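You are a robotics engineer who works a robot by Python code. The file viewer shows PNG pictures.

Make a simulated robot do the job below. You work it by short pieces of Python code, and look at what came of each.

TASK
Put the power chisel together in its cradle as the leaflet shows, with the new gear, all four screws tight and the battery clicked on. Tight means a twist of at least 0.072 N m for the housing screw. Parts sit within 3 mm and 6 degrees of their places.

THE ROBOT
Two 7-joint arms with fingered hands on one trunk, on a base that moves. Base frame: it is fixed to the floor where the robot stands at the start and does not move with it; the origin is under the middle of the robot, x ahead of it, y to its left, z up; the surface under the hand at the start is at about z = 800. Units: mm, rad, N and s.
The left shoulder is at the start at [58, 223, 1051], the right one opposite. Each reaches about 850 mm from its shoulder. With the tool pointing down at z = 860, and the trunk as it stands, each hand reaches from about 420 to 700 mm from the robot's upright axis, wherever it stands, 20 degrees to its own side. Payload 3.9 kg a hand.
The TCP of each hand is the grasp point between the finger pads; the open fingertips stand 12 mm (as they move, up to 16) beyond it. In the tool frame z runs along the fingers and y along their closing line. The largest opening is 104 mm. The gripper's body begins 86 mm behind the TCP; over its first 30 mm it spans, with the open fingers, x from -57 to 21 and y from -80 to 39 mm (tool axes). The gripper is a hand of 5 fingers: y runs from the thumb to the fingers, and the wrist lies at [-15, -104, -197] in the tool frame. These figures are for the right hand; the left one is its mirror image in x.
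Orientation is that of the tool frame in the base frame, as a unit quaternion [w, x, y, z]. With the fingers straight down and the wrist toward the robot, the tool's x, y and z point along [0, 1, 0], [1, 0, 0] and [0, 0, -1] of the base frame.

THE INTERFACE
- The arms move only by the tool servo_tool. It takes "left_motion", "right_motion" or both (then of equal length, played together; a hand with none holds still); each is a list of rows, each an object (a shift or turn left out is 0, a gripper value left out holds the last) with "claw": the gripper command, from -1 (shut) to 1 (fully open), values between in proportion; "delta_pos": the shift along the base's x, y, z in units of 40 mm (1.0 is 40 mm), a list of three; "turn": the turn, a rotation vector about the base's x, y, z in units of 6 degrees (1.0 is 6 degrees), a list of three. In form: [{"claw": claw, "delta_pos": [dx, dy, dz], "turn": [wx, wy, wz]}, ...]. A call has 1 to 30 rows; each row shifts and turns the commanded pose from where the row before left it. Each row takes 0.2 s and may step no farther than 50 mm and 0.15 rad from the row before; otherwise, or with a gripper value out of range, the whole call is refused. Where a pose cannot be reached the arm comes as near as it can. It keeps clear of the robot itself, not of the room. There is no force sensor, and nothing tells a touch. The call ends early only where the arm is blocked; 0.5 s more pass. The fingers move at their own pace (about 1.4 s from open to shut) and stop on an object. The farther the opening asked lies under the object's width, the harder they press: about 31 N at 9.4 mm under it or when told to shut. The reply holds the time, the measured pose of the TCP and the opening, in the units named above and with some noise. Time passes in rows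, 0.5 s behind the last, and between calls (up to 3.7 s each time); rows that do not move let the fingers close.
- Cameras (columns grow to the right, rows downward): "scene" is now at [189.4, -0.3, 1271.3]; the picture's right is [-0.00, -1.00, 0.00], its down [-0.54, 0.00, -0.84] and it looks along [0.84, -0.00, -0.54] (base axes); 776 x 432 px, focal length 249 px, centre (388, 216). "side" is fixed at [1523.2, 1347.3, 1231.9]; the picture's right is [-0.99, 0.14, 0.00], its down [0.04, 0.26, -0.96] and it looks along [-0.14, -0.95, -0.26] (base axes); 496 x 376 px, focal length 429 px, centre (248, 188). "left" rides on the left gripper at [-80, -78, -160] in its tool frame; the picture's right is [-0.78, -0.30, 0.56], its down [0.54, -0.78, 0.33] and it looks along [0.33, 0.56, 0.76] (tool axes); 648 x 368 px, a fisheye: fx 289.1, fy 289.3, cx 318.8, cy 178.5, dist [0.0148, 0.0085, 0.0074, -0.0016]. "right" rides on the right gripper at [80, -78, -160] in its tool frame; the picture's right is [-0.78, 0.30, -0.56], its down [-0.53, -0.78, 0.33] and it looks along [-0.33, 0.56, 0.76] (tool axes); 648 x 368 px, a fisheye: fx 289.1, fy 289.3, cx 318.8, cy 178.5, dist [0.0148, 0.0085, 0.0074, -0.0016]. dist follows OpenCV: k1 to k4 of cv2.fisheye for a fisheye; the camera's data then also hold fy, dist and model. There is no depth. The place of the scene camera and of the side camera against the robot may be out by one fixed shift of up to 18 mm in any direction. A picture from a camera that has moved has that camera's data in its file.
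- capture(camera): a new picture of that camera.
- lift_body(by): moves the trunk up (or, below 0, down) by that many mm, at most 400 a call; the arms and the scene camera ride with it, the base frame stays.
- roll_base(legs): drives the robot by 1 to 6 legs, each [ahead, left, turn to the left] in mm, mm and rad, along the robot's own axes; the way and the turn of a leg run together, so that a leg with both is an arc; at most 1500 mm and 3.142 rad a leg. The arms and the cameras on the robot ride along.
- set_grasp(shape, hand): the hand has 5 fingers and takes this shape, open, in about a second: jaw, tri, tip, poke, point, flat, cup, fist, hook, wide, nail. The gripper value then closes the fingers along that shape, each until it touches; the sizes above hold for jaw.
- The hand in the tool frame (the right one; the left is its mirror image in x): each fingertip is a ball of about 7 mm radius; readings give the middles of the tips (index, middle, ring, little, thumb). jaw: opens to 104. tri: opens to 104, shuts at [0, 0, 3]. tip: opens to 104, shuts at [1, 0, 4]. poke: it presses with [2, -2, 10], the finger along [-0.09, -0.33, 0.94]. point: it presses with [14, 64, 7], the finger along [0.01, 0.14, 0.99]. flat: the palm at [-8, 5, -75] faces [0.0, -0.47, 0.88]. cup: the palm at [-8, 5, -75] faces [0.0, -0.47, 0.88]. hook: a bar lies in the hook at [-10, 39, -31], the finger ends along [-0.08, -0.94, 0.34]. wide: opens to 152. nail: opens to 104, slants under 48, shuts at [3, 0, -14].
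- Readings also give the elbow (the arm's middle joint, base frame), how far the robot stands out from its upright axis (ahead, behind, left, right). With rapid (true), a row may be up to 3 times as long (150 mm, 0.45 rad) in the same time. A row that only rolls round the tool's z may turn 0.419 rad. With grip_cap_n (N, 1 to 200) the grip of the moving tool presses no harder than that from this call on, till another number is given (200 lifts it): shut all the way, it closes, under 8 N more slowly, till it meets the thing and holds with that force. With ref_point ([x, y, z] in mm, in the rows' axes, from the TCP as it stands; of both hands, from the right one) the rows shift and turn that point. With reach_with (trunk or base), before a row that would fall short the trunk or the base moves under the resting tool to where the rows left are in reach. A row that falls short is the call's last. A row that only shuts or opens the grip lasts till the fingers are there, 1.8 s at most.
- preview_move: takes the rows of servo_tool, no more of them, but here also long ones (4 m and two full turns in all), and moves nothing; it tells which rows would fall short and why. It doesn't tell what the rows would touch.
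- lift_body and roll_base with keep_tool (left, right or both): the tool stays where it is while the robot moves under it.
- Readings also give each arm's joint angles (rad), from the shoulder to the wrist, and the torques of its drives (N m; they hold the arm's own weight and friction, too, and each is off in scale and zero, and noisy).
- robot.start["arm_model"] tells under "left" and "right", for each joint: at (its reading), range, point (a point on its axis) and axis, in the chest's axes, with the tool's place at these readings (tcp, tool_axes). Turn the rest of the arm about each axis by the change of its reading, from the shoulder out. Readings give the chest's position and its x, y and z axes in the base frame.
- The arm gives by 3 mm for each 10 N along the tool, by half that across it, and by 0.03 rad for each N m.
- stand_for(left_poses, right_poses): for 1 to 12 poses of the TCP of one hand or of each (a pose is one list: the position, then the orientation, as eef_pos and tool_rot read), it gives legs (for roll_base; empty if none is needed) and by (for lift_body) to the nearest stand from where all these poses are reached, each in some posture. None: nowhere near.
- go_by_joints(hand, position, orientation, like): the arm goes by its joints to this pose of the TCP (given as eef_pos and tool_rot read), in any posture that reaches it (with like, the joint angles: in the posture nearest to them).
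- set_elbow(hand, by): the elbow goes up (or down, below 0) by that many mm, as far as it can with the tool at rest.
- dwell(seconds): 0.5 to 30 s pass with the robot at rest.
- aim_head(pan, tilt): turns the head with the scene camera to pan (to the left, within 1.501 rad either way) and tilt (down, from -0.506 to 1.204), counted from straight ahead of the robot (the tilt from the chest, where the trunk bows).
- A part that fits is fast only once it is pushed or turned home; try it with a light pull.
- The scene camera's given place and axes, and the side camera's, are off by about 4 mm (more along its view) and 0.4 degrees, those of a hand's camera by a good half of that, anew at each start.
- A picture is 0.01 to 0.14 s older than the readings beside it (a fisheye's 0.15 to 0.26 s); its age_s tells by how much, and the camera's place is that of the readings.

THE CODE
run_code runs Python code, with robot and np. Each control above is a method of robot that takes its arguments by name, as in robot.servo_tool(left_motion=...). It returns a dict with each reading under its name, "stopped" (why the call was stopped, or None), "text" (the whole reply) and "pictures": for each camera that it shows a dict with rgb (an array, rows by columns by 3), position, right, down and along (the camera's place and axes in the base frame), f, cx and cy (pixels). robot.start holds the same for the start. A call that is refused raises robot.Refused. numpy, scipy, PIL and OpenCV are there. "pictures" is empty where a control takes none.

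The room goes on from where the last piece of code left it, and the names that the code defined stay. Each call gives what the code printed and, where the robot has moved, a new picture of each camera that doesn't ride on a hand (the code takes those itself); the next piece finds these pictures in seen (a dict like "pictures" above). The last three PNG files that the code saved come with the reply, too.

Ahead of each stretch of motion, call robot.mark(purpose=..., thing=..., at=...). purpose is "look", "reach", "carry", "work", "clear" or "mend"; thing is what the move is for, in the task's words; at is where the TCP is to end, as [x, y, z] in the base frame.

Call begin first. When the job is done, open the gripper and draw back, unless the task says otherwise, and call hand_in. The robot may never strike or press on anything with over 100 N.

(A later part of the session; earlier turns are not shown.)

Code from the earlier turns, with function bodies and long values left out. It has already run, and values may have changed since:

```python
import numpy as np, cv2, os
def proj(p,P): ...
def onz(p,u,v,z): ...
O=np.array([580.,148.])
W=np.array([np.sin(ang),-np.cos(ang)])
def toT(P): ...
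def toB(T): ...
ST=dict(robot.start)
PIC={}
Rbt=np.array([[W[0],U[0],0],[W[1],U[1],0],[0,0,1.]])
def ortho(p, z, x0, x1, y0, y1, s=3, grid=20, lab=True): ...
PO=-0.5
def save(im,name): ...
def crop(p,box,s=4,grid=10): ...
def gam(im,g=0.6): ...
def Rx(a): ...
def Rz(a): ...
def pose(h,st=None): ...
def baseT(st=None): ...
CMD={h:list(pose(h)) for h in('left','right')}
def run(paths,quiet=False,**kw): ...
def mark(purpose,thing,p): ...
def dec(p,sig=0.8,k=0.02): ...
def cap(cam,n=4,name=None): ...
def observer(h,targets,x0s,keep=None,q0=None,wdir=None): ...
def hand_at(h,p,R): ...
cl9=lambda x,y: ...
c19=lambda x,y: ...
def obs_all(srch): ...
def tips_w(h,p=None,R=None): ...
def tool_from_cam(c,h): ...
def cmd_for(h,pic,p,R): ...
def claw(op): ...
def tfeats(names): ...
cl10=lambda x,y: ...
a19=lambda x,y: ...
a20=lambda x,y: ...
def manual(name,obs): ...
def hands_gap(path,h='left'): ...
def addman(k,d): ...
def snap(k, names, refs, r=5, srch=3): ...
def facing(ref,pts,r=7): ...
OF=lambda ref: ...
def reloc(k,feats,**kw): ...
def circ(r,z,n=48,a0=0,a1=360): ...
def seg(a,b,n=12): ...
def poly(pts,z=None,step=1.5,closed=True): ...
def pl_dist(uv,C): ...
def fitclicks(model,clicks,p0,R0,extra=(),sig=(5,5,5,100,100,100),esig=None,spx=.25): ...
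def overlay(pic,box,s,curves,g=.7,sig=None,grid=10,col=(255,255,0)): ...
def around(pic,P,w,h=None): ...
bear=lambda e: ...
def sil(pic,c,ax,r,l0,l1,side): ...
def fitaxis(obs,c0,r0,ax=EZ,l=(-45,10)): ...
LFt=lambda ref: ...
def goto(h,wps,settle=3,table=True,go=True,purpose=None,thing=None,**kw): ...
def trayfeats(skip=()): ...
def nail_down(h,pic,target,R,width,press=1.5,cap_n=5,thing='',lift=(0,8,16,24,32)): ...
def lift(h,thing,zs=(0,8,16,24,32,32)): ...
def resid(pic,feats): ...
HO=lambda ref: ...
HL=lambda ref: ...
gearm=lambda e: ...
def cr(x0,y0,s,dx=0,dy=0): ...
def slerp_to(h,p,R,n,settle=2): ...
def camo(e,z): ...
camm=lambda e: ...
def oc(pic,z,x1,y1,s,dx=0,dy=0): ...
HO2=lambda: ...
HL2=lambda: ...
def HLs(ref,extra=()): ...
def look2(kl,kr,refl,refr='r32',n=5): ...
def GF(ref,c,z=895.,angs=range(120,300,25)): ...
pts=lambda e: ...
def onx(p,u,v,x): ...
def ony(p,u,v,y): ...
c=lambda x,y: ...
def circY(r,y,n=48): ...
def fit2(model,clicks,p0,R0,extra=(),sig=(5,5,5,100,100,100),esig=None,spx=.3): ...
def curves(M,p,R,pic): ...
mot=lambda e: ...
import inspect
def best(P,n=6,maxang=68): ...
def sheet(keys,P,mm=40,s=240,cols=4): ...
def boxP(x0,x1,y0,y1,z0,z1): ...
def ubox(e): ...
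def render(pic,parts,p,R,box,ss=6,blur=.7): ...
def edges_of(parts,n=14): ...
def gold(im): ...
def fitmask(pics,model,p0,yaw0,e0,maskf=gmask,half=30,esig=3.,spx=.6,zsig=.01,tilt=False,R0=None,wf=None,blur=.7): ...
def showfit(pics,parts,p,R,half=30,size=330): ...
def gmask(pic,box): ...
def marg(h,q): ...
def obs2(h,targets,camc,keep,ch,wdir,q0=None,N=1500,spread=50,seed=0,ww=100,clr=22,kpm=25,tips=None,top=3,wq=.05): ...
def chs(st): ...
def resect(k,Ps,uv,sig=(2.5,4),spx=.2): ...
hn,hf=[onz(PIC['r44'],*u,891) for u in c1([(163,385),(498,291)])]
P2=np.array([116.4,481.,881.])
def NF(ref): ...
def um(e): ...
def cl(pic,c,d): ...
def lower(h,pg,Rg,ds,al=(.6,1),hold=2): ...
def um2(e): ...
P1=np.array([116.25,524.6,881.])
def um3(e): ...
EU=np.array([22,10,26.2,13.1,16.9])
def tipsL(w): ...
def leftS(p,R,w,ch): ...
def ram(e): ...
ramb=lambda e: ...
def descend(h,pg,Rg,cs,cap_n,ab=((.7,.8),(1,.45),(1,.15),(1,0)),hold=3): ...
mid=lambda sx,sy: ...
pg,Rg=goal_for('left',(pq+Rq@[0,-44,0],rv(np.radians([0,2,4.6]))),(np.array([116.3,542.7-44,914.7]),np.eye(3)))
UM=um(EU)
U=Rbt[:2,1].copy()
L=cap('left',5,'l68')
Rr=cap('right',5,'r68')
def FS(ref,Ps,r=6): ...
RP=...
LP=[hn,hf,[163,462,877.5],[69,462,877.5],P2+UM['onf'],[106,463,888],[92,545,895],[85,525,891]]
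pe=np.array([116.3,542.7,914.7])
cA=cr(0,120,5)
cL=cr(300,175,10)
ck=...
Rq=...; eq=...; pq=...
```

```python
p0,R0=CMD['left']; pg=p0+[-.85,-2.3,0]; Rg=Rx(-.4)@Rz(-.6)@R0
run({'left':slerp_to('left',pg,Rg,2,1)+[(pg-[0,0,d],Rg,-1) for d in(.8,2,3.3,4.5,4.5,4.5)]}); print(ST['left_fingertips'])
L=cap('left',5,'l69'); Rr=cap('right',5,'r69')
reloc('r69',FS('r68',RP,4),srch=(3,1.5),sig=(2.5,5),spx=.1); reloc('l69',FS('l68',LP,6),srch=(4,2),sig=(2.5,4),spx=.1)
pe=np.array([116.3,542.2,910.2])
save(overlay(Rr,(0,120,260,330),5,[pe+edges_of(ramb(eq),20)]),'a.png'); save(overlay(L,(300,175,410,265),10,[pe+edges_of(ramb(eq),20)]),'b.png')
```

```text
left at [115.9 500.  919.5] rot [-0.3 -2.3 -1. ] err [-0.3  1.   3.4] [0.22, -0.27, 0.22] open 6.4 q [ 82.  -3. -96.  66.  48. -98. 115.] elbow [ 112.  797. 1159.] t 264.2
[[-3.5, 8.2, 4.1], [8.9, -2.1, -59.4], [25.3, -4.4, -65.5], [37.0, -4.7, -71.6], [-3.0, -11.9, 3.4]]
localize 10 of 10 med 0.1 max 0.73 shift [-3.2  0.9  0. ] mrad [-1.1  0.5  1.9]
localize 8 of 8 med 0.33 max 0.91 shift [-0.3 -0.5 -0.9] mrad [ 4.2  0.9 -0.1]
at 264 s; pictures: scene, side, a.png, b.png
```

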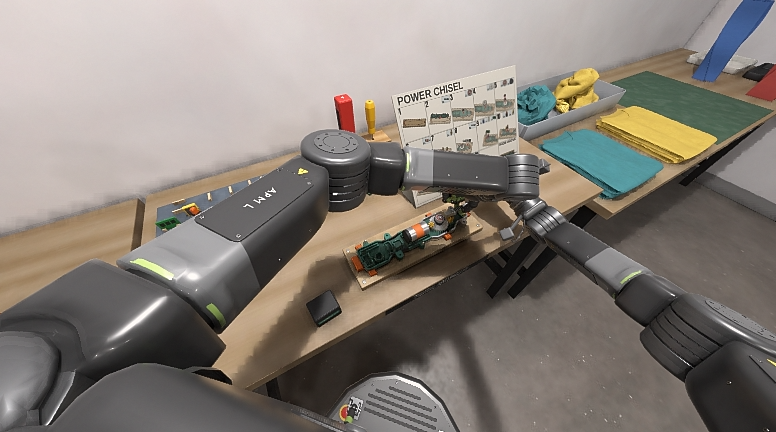

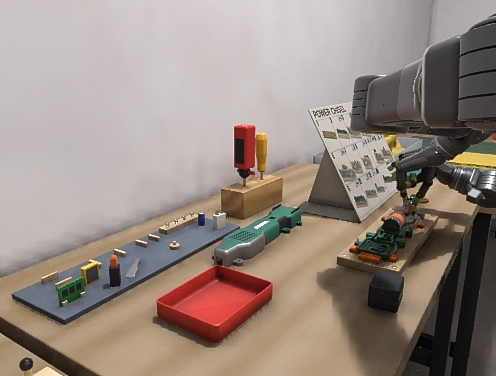

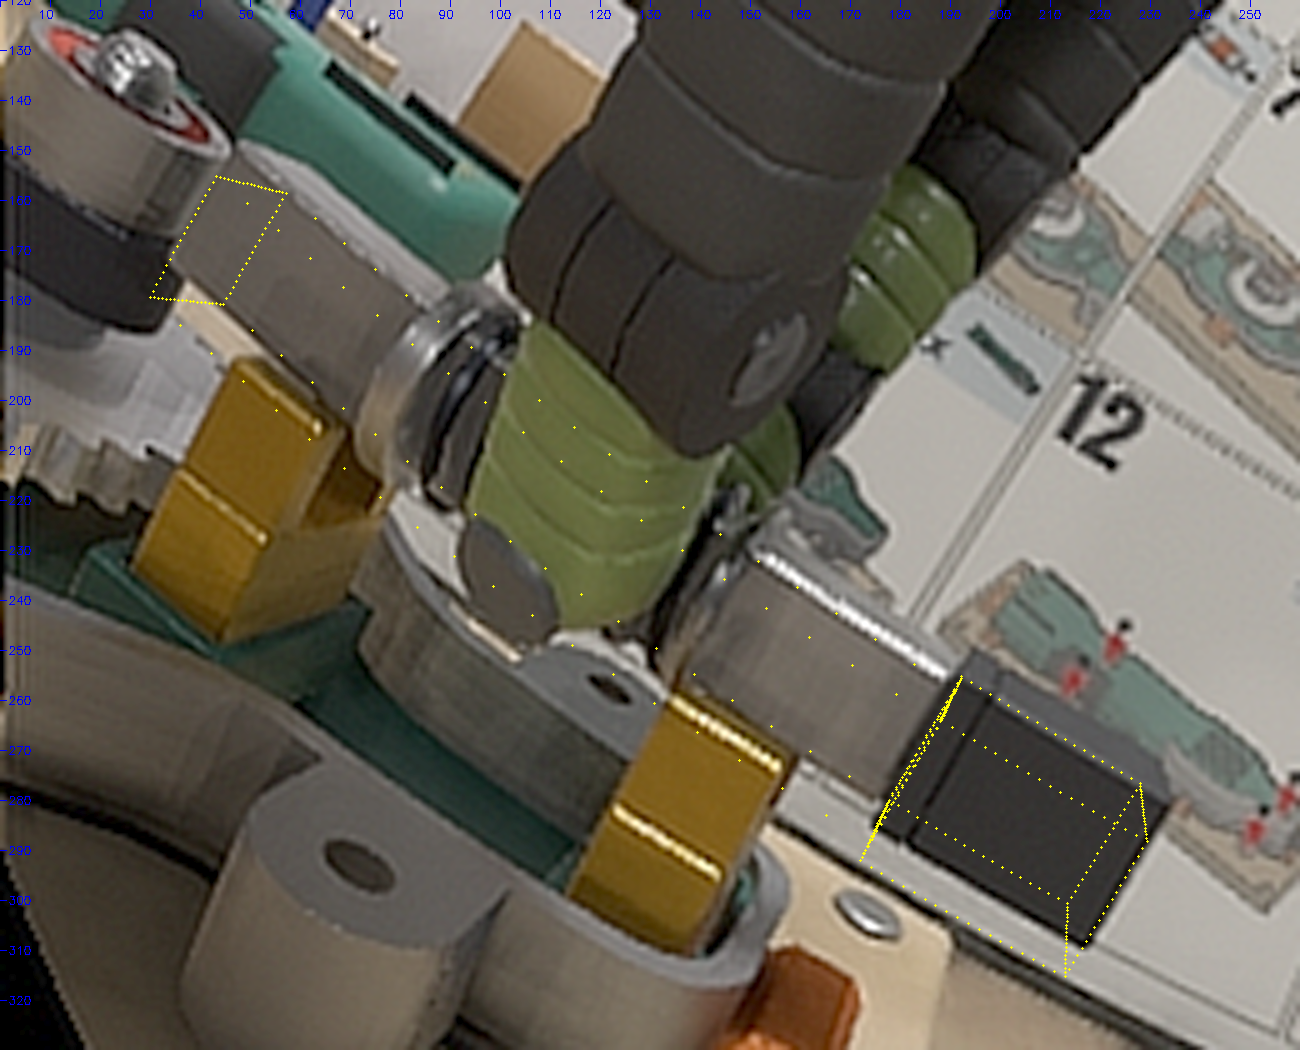

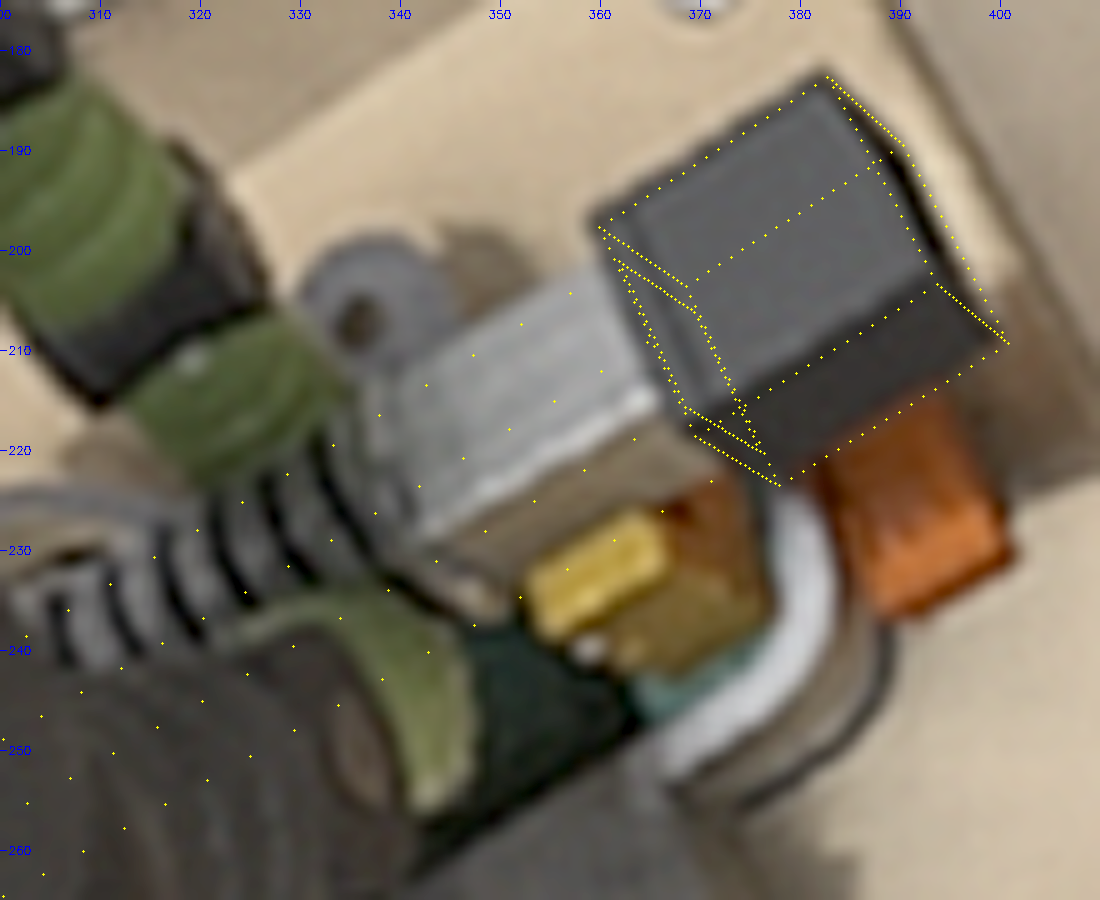

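```python
save(np.hstack([gam(crop(dec(Rr,.8),(30,165,95,235),10,10),.7),gam(crop(dec(Rr,.8),(120,230,185,300),10,10),.7)]),'a.png')
save(gam(crop(dec(L,1.),(335,195,385,250),16,10),.7),'b.png')
D_=cap('side',8,'d13'); save(gam(crop(D_,around(D_,[116,520,905],22),18,10),.7),'c.png')
```

```text
at 264 s; pictures: a.png, b.png, c.png
```

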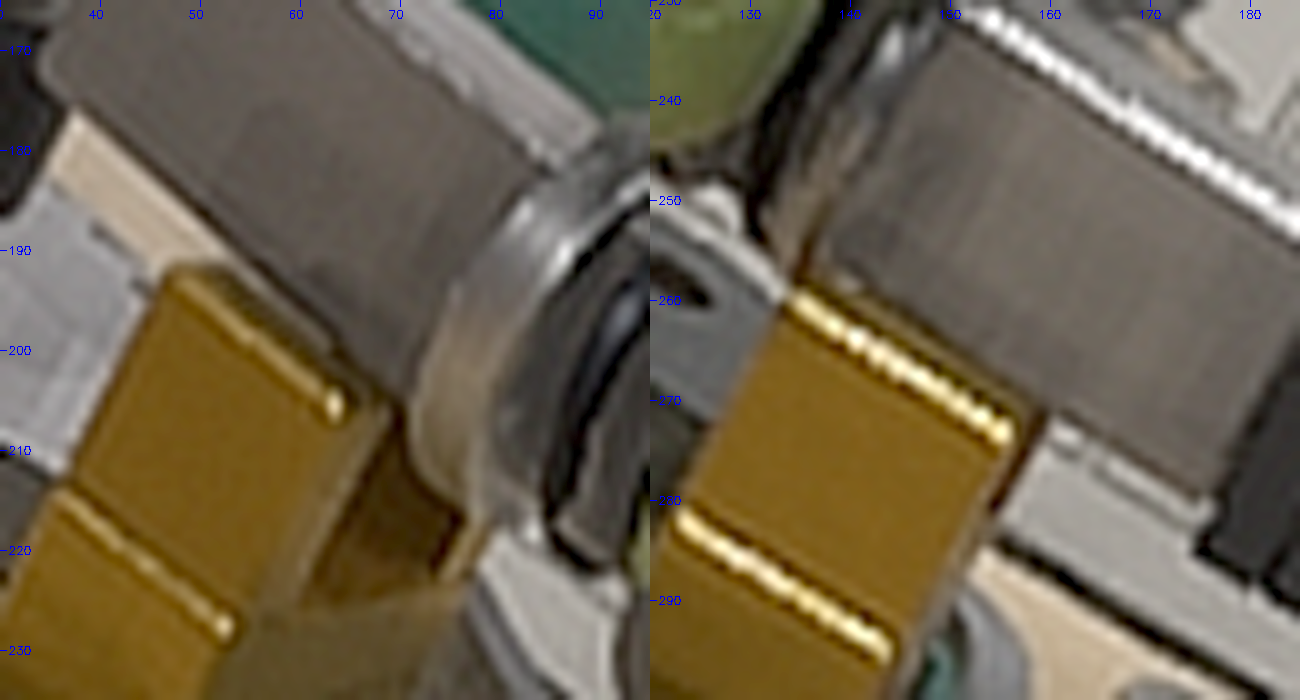

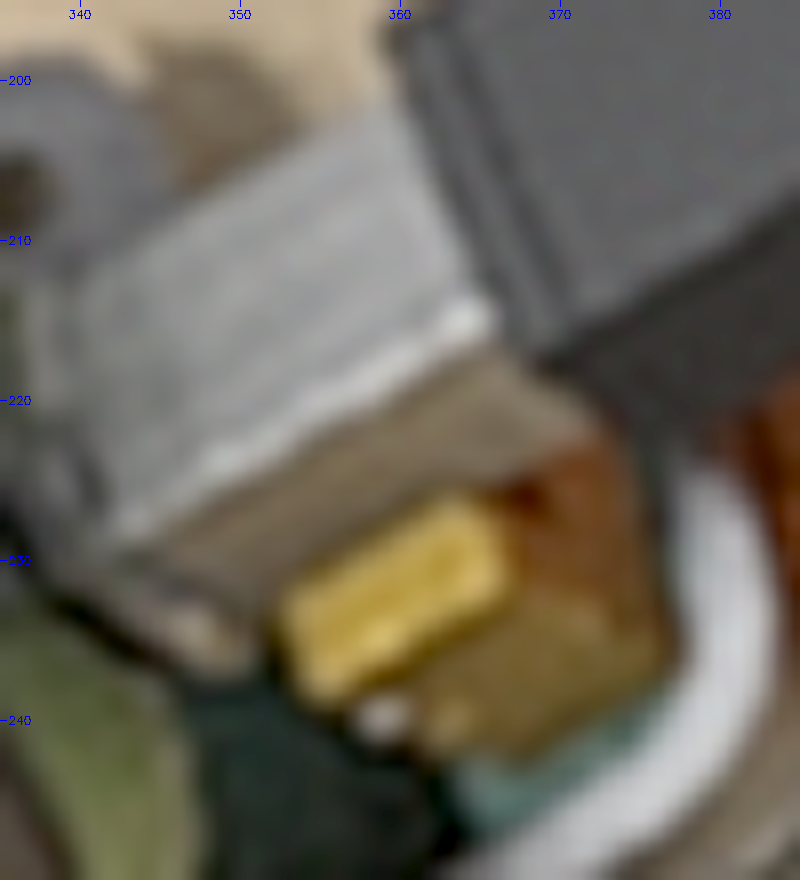

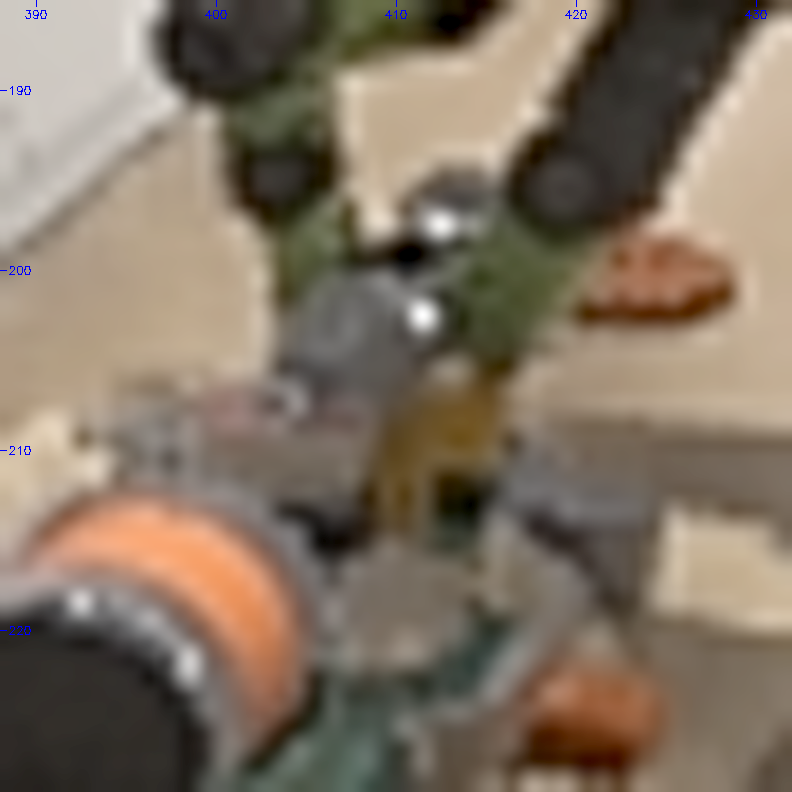

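```python
o1=gam(ortho(dec(L,1.),918.5,98,134,440,535,13,10),.7)
for x in(110.3,122.3): r_=int((134-x)*13); o1[r_,::6]=(255,255,0)
save(o1,'a.png')
o2=gam(ortho(dec(PIC['l68'],1.),920.7,98,134,440,535,13,10),.7)
for x in(110.3,122.3): r_=int((134-x)*13); o2[r_,::6]=(255,255,0)
save(o2,'b.png')
cA=cr(30,165,10); cB=cr(120,230,10,650)
for nm_,pts in(('bar bottom',cA([(45,82),(150,180),(250,268),(330,340)])+cB([(1055,412),(1120,450),(1195,492)])),('prong inner',cA([(215,262),(300,330),(385,400)])+cB([(835,280),(930,332),(1035,392)])),('prong outer',cA([(165,272),(250,340),(340,412)])+cB([(790,297),(900,365),(1010,435)]))):
    print(nm_,[onx(Rr,*u,105.4 if 'outer' in nm_ else 110).round(1).tolist()[1:] for u in pts])
```

```text
bar bottom [[541.3, 908.0], [534.6, 907.9], [528.5, 907.9], [523.8, 907.8], [475.6, 907.8], [472.7, 907.9], [469.5, 908.1]]
prong inner [[530.1, 907.1], [525.2, 907.3], [520.4, 907.4], [485.3, 907.3], [481.2, 907.8], [476.6, 908.1]]
prong outer [[529.4, 907.1], [524.7, 907.3], [519.8, 907.4], [485.9, 907.4], [481.1, 907.6], [476.4, 907.6]]
at 264 s; pictures: a.png, b.png
```

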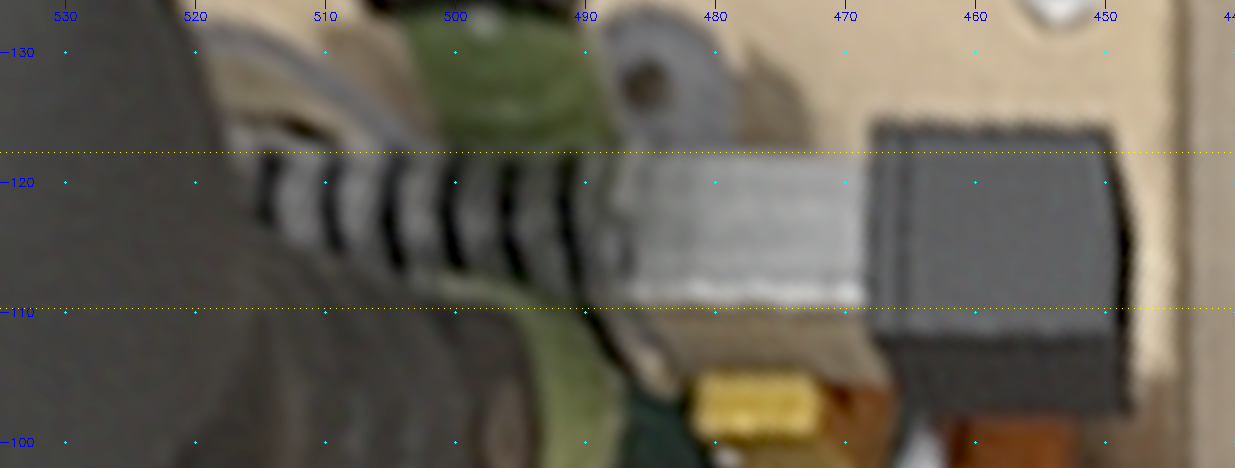

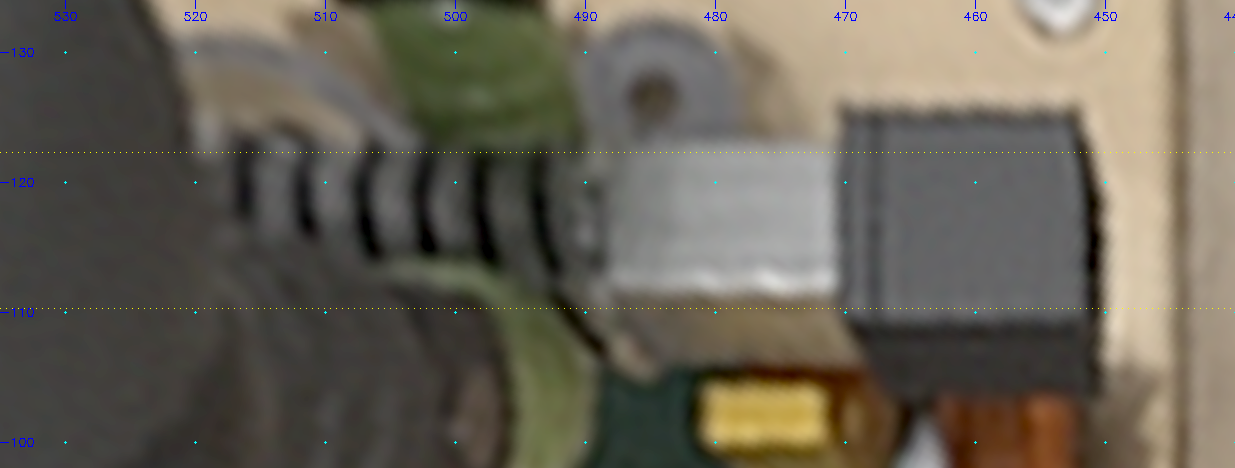

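```python
p0,R0=CMD['left']; piv=np.array([117,484,p0[2]]); Rt_=Rz(1.45); pg=piv+Rt_@(p0-piv)+[.1,0,2.9]; Rg=Rt_@R0
run({'left':[(p0+[0,0,2.4],R0,-1),(pg,Rg,-1),(pg,Rg,-1)]+[(pg-[0,0,d],Rg,-1) for d in(1,2.3,3.6,4.6,4.6,4.6)]}); print(ST['left_fingertips'])
L=cap('left',5,'l70'); Rr=cap('right',5,'r70')
reloc('r70',FS('r68',RP,4),srch=(3,1.5),sig=(2.5,5),spx=.1); reloc('l70',FS('l69',LP,6),srch=(4,2),sig=(2.5,4),spx=.1)
pe=np.array([116.3,542.2,908.6])
save(overlay(Rr,(0,120,260,330),5,[pe+edges_of(ramb(eq),20)]),'a.png')
o1=gam(ortho(dec(L,1.),914.6,98,134,440,535,13,10),.7)
for x in(110.3,122.3): r_=int((134-x)*13); o1[r_,::6]=(255,255,0)
save(o1,'b.png')
```

```text
left at [115.7 499.9 919.2] rot [-0.2 -2.1  0.3] err [-0.3  1.   4.8] [0.29, -0.05, 0.01] open 6.4 q [ 81.  -3. -96.  65.  48. -98. 115.] elbow [ 113.  797. 1162.] t 266.1
[[-3.5, 8.2, 4.1], [8.9, -2.1, -59.4], [25.3, -4.4, -65.5], [37.0, -4.7, -71.6], [-1.6, -12.2, 3.5]]
localize 10 of 10 med 0.1 max 0.79 shift [-3.1  0.9 -0.1] mrad [-0.8  0.3  2.9]
localize 8 of 8 med 0.1 max 0.36 shift [ 0.1  0.1 -0.6] mrad [ 2.6  2.3 -3. ]
at 266 s; pictures: scene, side, a.png, b.png
```

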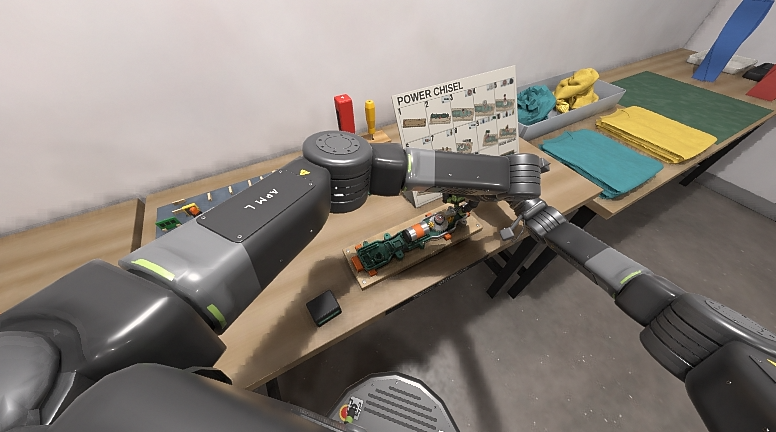

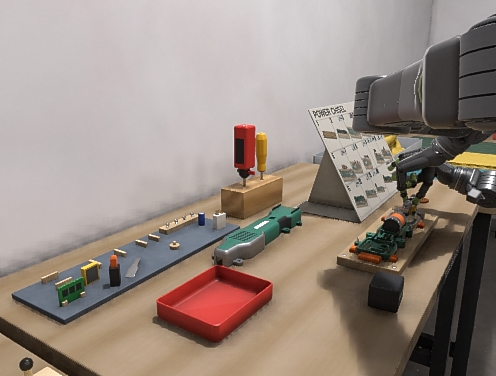

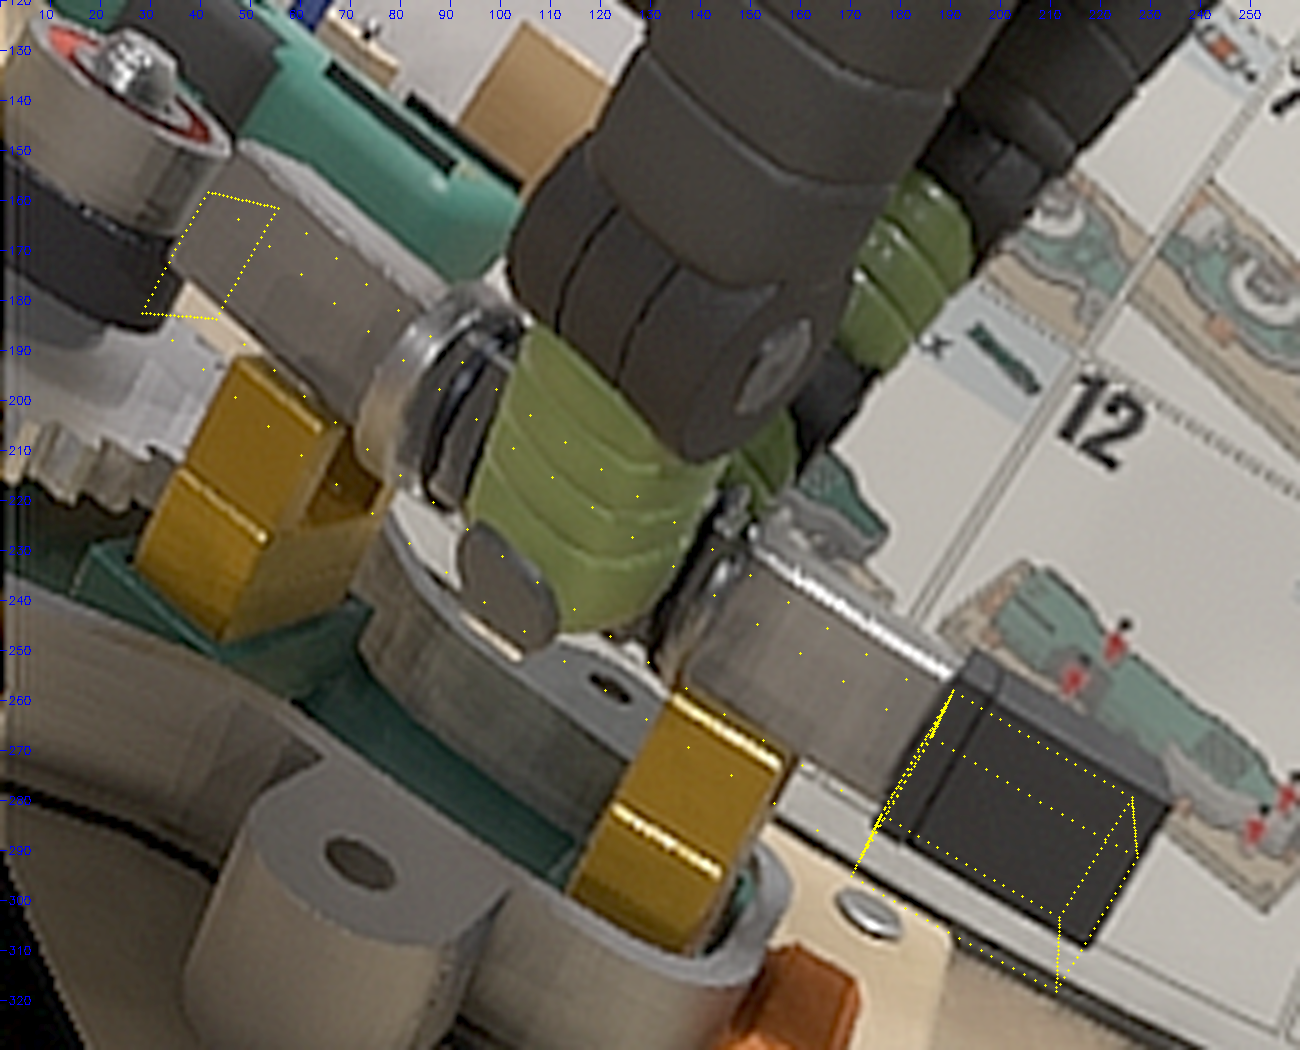

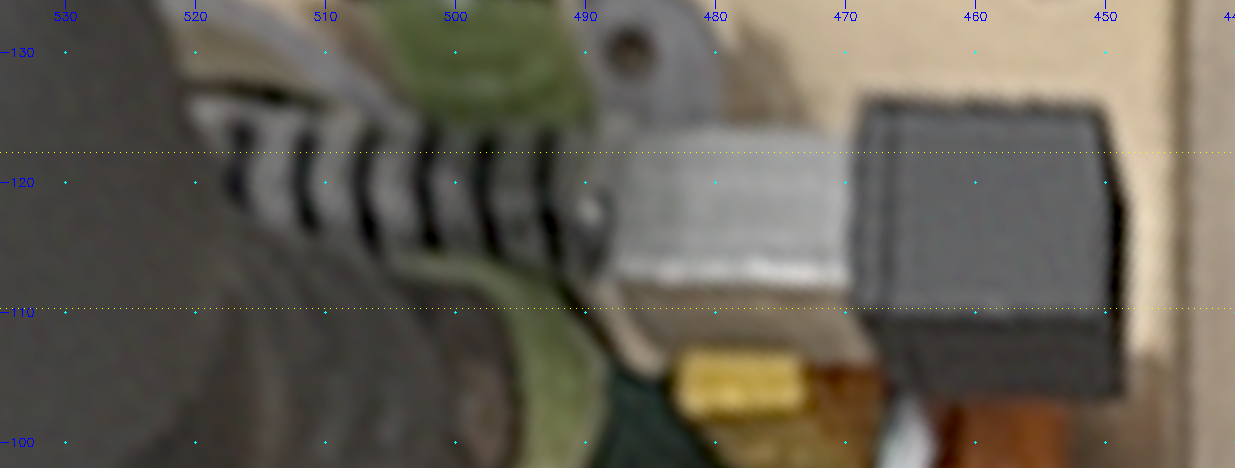

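```python
p0,R0=CMD['left']; pg=p0+[.3,0,5.6]; mark('mend','ram',pg)
run({'left':[(p0+[0,0,3],R0,-1)]+[(pg,R0,-1)]*4}); print(ST['left_fingertips'])
L=cap('left',5,'l71'); Rr=cap('right',5,'r71')
reloc('r71',FS('r68',RP,4),srch=(3,1.5),sig=(2.5,5),spx=.1); reloc('l71',FS('l69',LP,6),srch=(4,2),sig=(2.5,4),spx=.1)
def ramview(L,z):
    o1=gam(ortho(dec(L,1.),z,98,134,440,535,13,10),.7)
    for x in(110.3,122.3): r_=int((134-x)*13); o1[r_,::6]=(255,255,0)
    return o1
save(np.hstack([gam(crop(dec(Rr,.8),(30,165,95,235),10,10),.7),gam(crop(dec(Rr,.8),(120,230,185,300),10,10),.7)]),'a.png')
save(ramview(L,920),'b.png')
```

```text
left at [117.4 501.6 919.5] rot [ 0.  -2.2  0.4] err [ 1.2  2.6 -0.5] [0.5, -0.14, 0.16] open 6.3 q [ 81.  -3. -96.  65.  48. -99. 115.] elbow [ 113.  795. 1164.] t 267.2
[[-3.5, 8.2, 4.1], [8.9, -2.1, -59.4], [25.3, -4.4, -65.5], [37.0, -4.7, -71.6], [-1.6, -12.2, 3.5]]
localize 10 of 10 med 0.06 max 0.51 shift [-3.1  1.  -0.2] mrad [-1.  -0.5  1.2]
localize 8 of 8 med 0.16 max 0.37 shift [-0.8 -0.5 -1.8] mrad [ 5.9  1.9 -1.4]
at 267 s; pictures: scene, side, a.png, b.png
```

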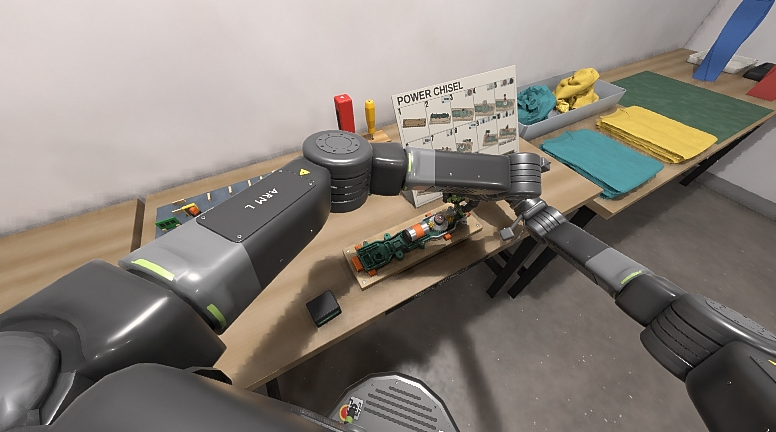

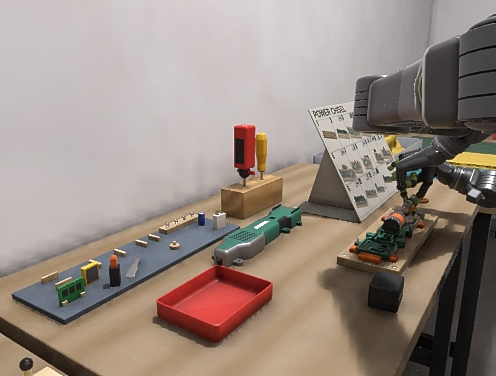

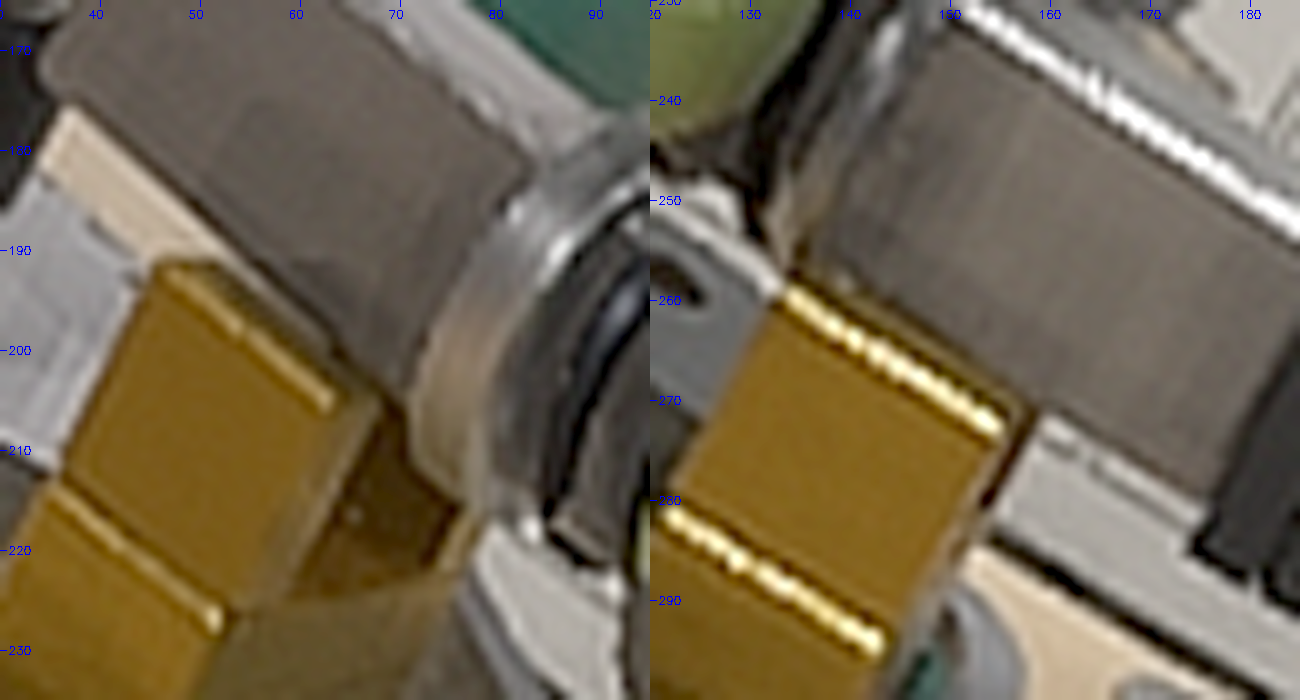

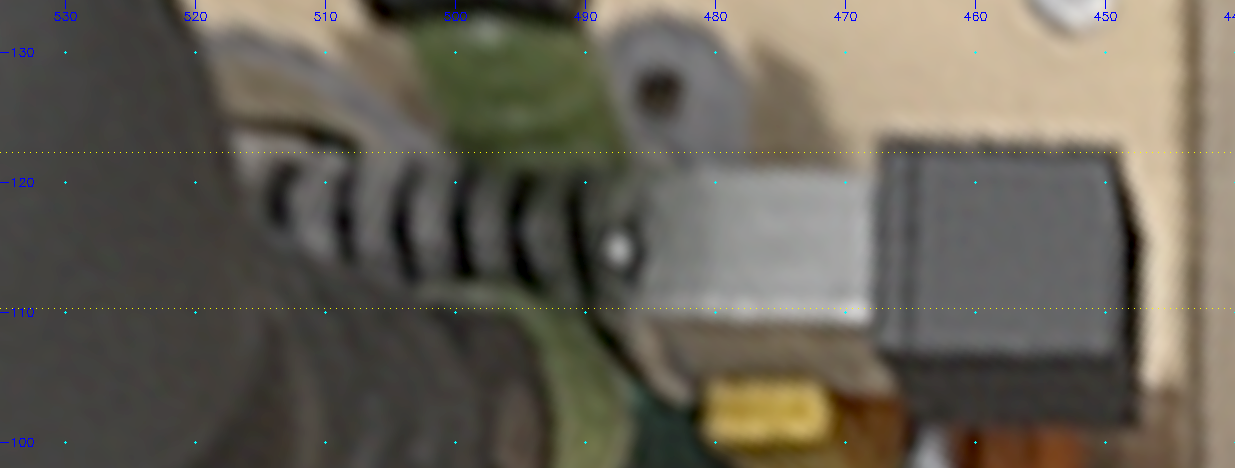

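```python
p0,R0=CMD['left']; pg=p0+[0,0,2.6]
run({'left':[(pg,R0,-1)]*4}); print(ST['left_fingertips'])
L=cap('left',5,'l72'); Rr=cap('right',5,'r72')
reloc('r72',FS('r68',RP,4),srch=(3,1.5),sig=(2.5,5),spx=.1); reloc('l72',FS('l69',LP,6),srch=(4,2),sig=(2.5,4),spx=.1)
save(np.hstack([gam(crop(dec(Rr,.8),(30,160,95,230),10,10),.7),gam(crop(dec(Rr,.8),(120,225,185,295),10,10),.7)]),'a.png')
save(ramview(L,921),'b.png')
```

```text
left at [117.  501.7 921.6] rot [ 0.  -2.2  0.4] err [ 0.7  2.7 -1. ] [0.5, -0.14, 0.16] open 6.4 q [ 82.  -3. -95.  65.  48. -99. 115.] elbow [ 112.  796. 1163.] t 268.1
[[-3.5, 8.2, 4.1], [8.9, -2.1, -59.4], [25.3, -4.4, -65.5], [37.0, -4.7, -71.6], [-2.0, -11.8, 2.5]]
localize 10 of 10 med 0.08 max 0.19 shift [-3.2  1.  -0.1] mrad [-0.8 -0.1  1.4]
localize 8 of 8 med 0.08 max 0.42 shift [-0.5  1.2 -0.6] mrad [ 2.7  0.7 -1.6]
at 268 s; pictures: scene, side, a.png, b.png
```

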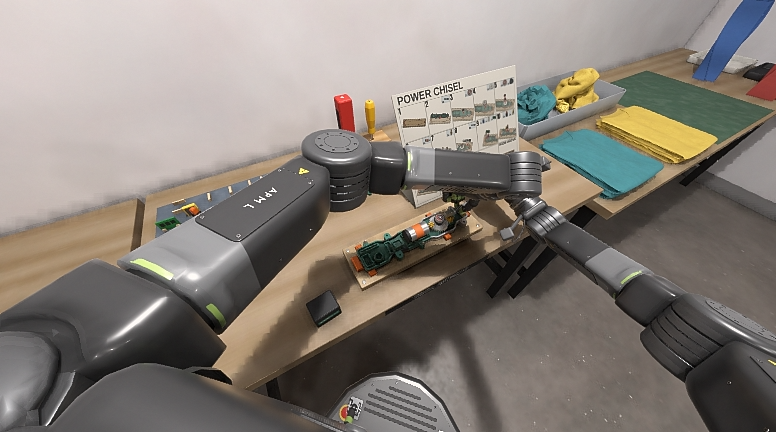

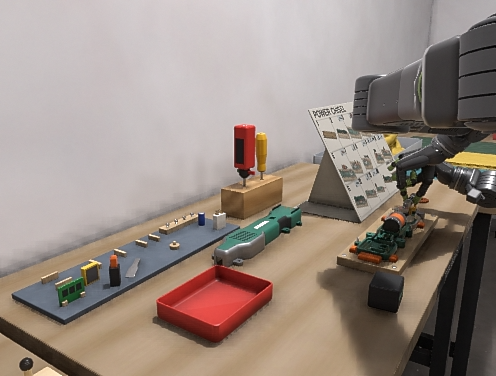

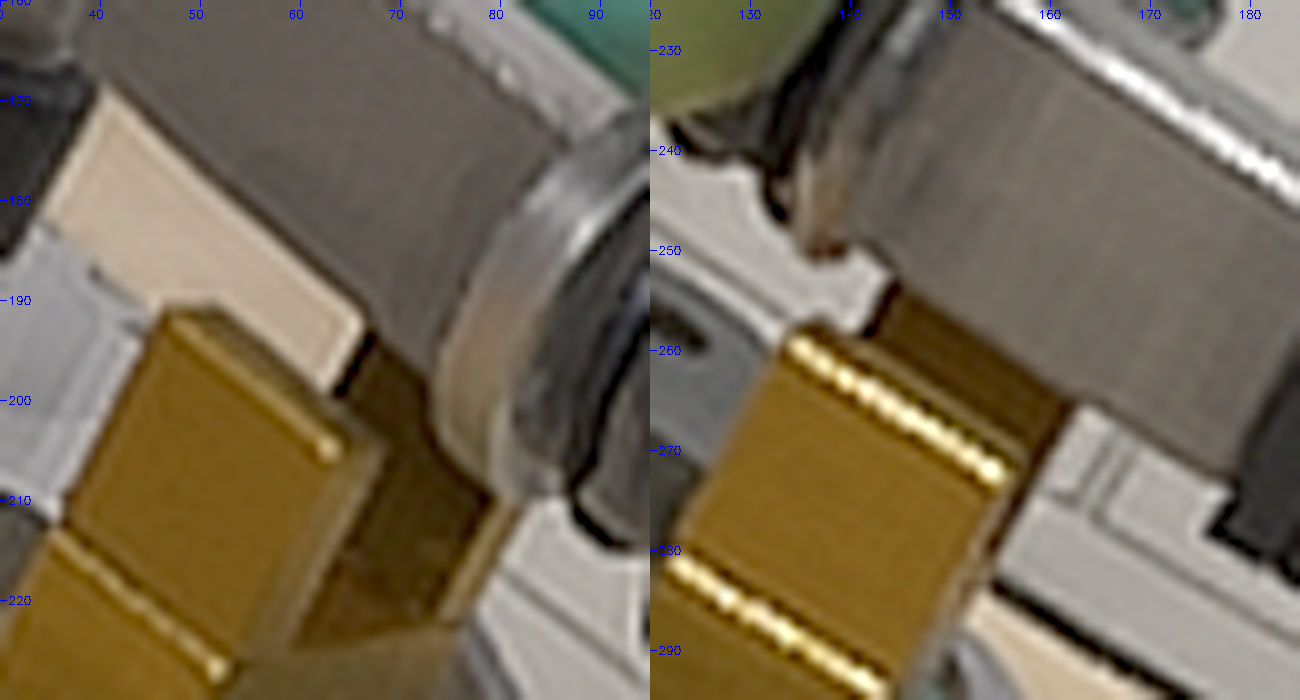

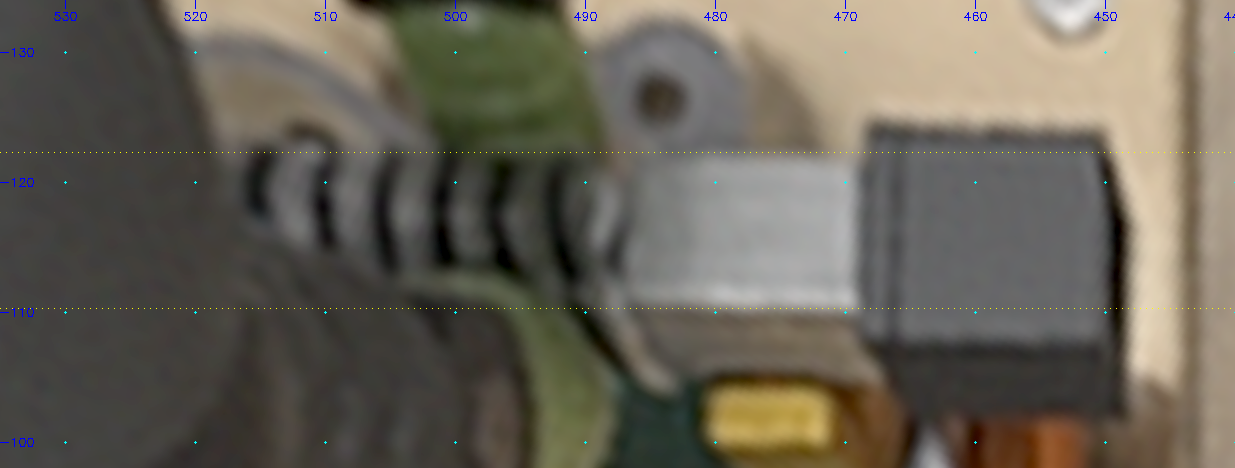

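```python
def edgefit(pic,z,ys,x0,x1,kind='grad',sg=1,ch=None):
    out=[]; xs=np.arange(x0,x1,.05); im=pic['rgb'].astype(np.float32); g=im.mean(2) if ch is None else im@np.array(ch,np.float32)
    for y in ys:
        uv=proj(pic,np.c_[xs,np.full_like(xs,y),np.full_like(xs,z)]).astype(np.float32)+PO
        v=cv2.remap(g,uv[None,:,0],uv[None,:,1],cv2.INTER_CUBIC)[0]; v=cv2.GaussianBlur(v[None],(0,0),6)[0]
        d=sg*(np.gradient(v) if kind=='grad' else v); w=np.maximum(d-.6*d.max()-.4*d.min()*(kind!='grad'),0); out.append((w*xs).sum()/w.sum())
    c=np.polyfit(np.array(ys)-np.mean(ys),out,1); return round(c[1],2),round(-np.degrees(c[0]),2),round(float(np.std(out-np.polyval(c,np.array(ys)-np.mean(ys)))),2)
for k,z in(('l68',920.7),('l69',918.9),('l72',921.2)):
    p=PIC[k]; dy=2.3 if k=='l68' else 0
    print(k,'block far',edgefit(p,z+.5,np.arange(452,466,1.)+dy,122,128),'block near',edgefit(p,z+.5,np.arange(452,464,1.)+dy,105,111),'bar near',edgefit(p,z,np.arange(470,484,1.)+dy,108,113),'bar far',edgefit(p,z,np.arange(470,483,1.)+dy,120,125,sg=-1,ch=[-1,0,1.6]),'block bottom',edgefit(p,z-12.5,np.arange(456,466,1.)+dy,105,111,sg=-1,ch=[1,0,0]))
cA=cr(30,160,10); cB=cr(120,225,10,650)
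print([onx(Rr,*u,110.3).round(2).tolist()[1:] for u in cA([(105,85),(230,200),(360,315)])+cB([(890,282),(1000,352),(1080,403),(1220,480)])])
print('collars',[onx(Rr,*u,110).round(1).tolist()[1:] for u in cA([(430,385)])+cB([(848,245)])])
```

```text
l68 block far (np.float64(125.52), np.float64(-0.46), 0.06) block near (np.float64(109.15), np.float64(1.0), 0.06) bar near (np.float64(111.45), np.float64(-0.73), 0.09) bar far (np.float64(123.07), np.float64(-2.55), 0.24) block bottom (np.float64(108.31), np.float64(14.94), 0.87)
l69 block far (np.float64(124.13), np.float64(-1.46), 0.07) block near (np.float64(107.94), np.float64(0.06), 0.09) bar near (np.float64(110.36), np.float64(-1.38), 0.08) bar far (np.float64(121.89), np.float64(-0.8), 0.13) block bottom (np.float64(107.29), np.float64(-0.74), 0.07)
l72 block far (np.float64(123.96), np.float64(-1.88), 0.05) block near (np.float64(107.49), np.float64(-0.52), 0.08) bar near (np.float64(110.2), np.float64(-1.75), 0.07) bar far (np.float64(121.8), np.float64(-1.29), 0.12) block bottom (np.float64(107.16), np.float64(-1.76), 0.08)
[[539.68, 910.97], [531.78, 910.86], [524.05, 910.76], [484.14, 909.98], [479.19, 910.1], [475.6, 910.14], [469.56, 910.53]]
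collars [[519.7, 910.5], [486.2, 910.3]]
at 268 s; pictures: none, as the robot has not moved
```

```python
p0,R0=CMD['left']; pg=p0+[0,0,-2.4]; Rg=Rz(2.1)@R0
mark('carry','ram',pg-[0,0,10])
run({'left':[(p0,Rg,-1),(p0-[0,0,1.2],Rg,-1)]+[(pg,Rg,-1)]*3}); print(ST['left_fingertips'])
def ramlook(kl,kr):
    L=cap('left',5,kl); Rr=cap('right',5,kr)
    reloc(kr,FS('r68',RP,4),srch=(3,1.5),sig=(2.5,5),spx=.1); reloc(kl,FS('l69',LP,6),srch=(4,2),sig=(2.5,4),spx=.1)
    save(np.hstack([gam(crop(dec(Rr,.8),(30,165,95,235),10,10),.7),gam(crop(dec(Rr,.8),(120,230,185,300),10,10),.7)]),'a.png')
    return L,Rr
def ramyaw(p,z,dy=0): print('block far',edgefit(p,z+.5,np.arange(452,466,1.)+dy,122,128),'bar near',edgefit(p,z,np.arange(470,484,1.)+dy,108,113),'bar far',edgefit(p,z,np.arange(470,483,1.)+dy,120,125,sg=-1,ch=[-1,0,1.6]),'block bottom',edgefit(p,z-12.5,np.arange(456,466,1.)+dy,105,111,sg=-1,ch=[1,0,0]),'prong',edgefit(p,907.2,np.arange(478,484,1.),104,112,kind='max',ch=[.5,.5,-1]))
L,Rr=ramlook('l73','r73'); ramyaw(L,920.3); save(ramview(L,920.3),'b.png')
```

```text
left at [117.2 500.4 920.4] rot [-0.2 -1.9  2.6] err [1.  1.4 0.2] [0.19, 0.11, 0.21] open 6.4 q [  81.   -4.  -95.   64.   48. -100.  116.] elbow [ 110.  796. 1160.] t 269.2
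[[-3.5, 8.2, 4.1], [8.9, -2.1, -59.4], [25.3, -4.4, -65.5], [37.0, -4.7, -71.6], [-2.0, -11.8, 2.5]]
localize 10 of 10 med 0.05 max 0.8 shift [-3.3  1.  -0.2] mrad [-1.  -0.3  1.1]
localize 8 of 8 med 0.31 max 0.82 shift [-0.9  0.4 -0.4] mrad [-0.1 -0.8 -6. ]
block far (np.float64(125.44), np.float64(1.77), 0.06) bar near (np.float64(110.64), np.float64(1.45), 0.1) bar far (np.float64(122.15), np.float64(4.14), 0.09) block bottom (np.float64(108.43), np.float64(7.39), 0.38) prong (np.float64(107.67), np.float64(2.21), 0.03)
at 269 s; pictures: scene, side, a.png, b.png
```

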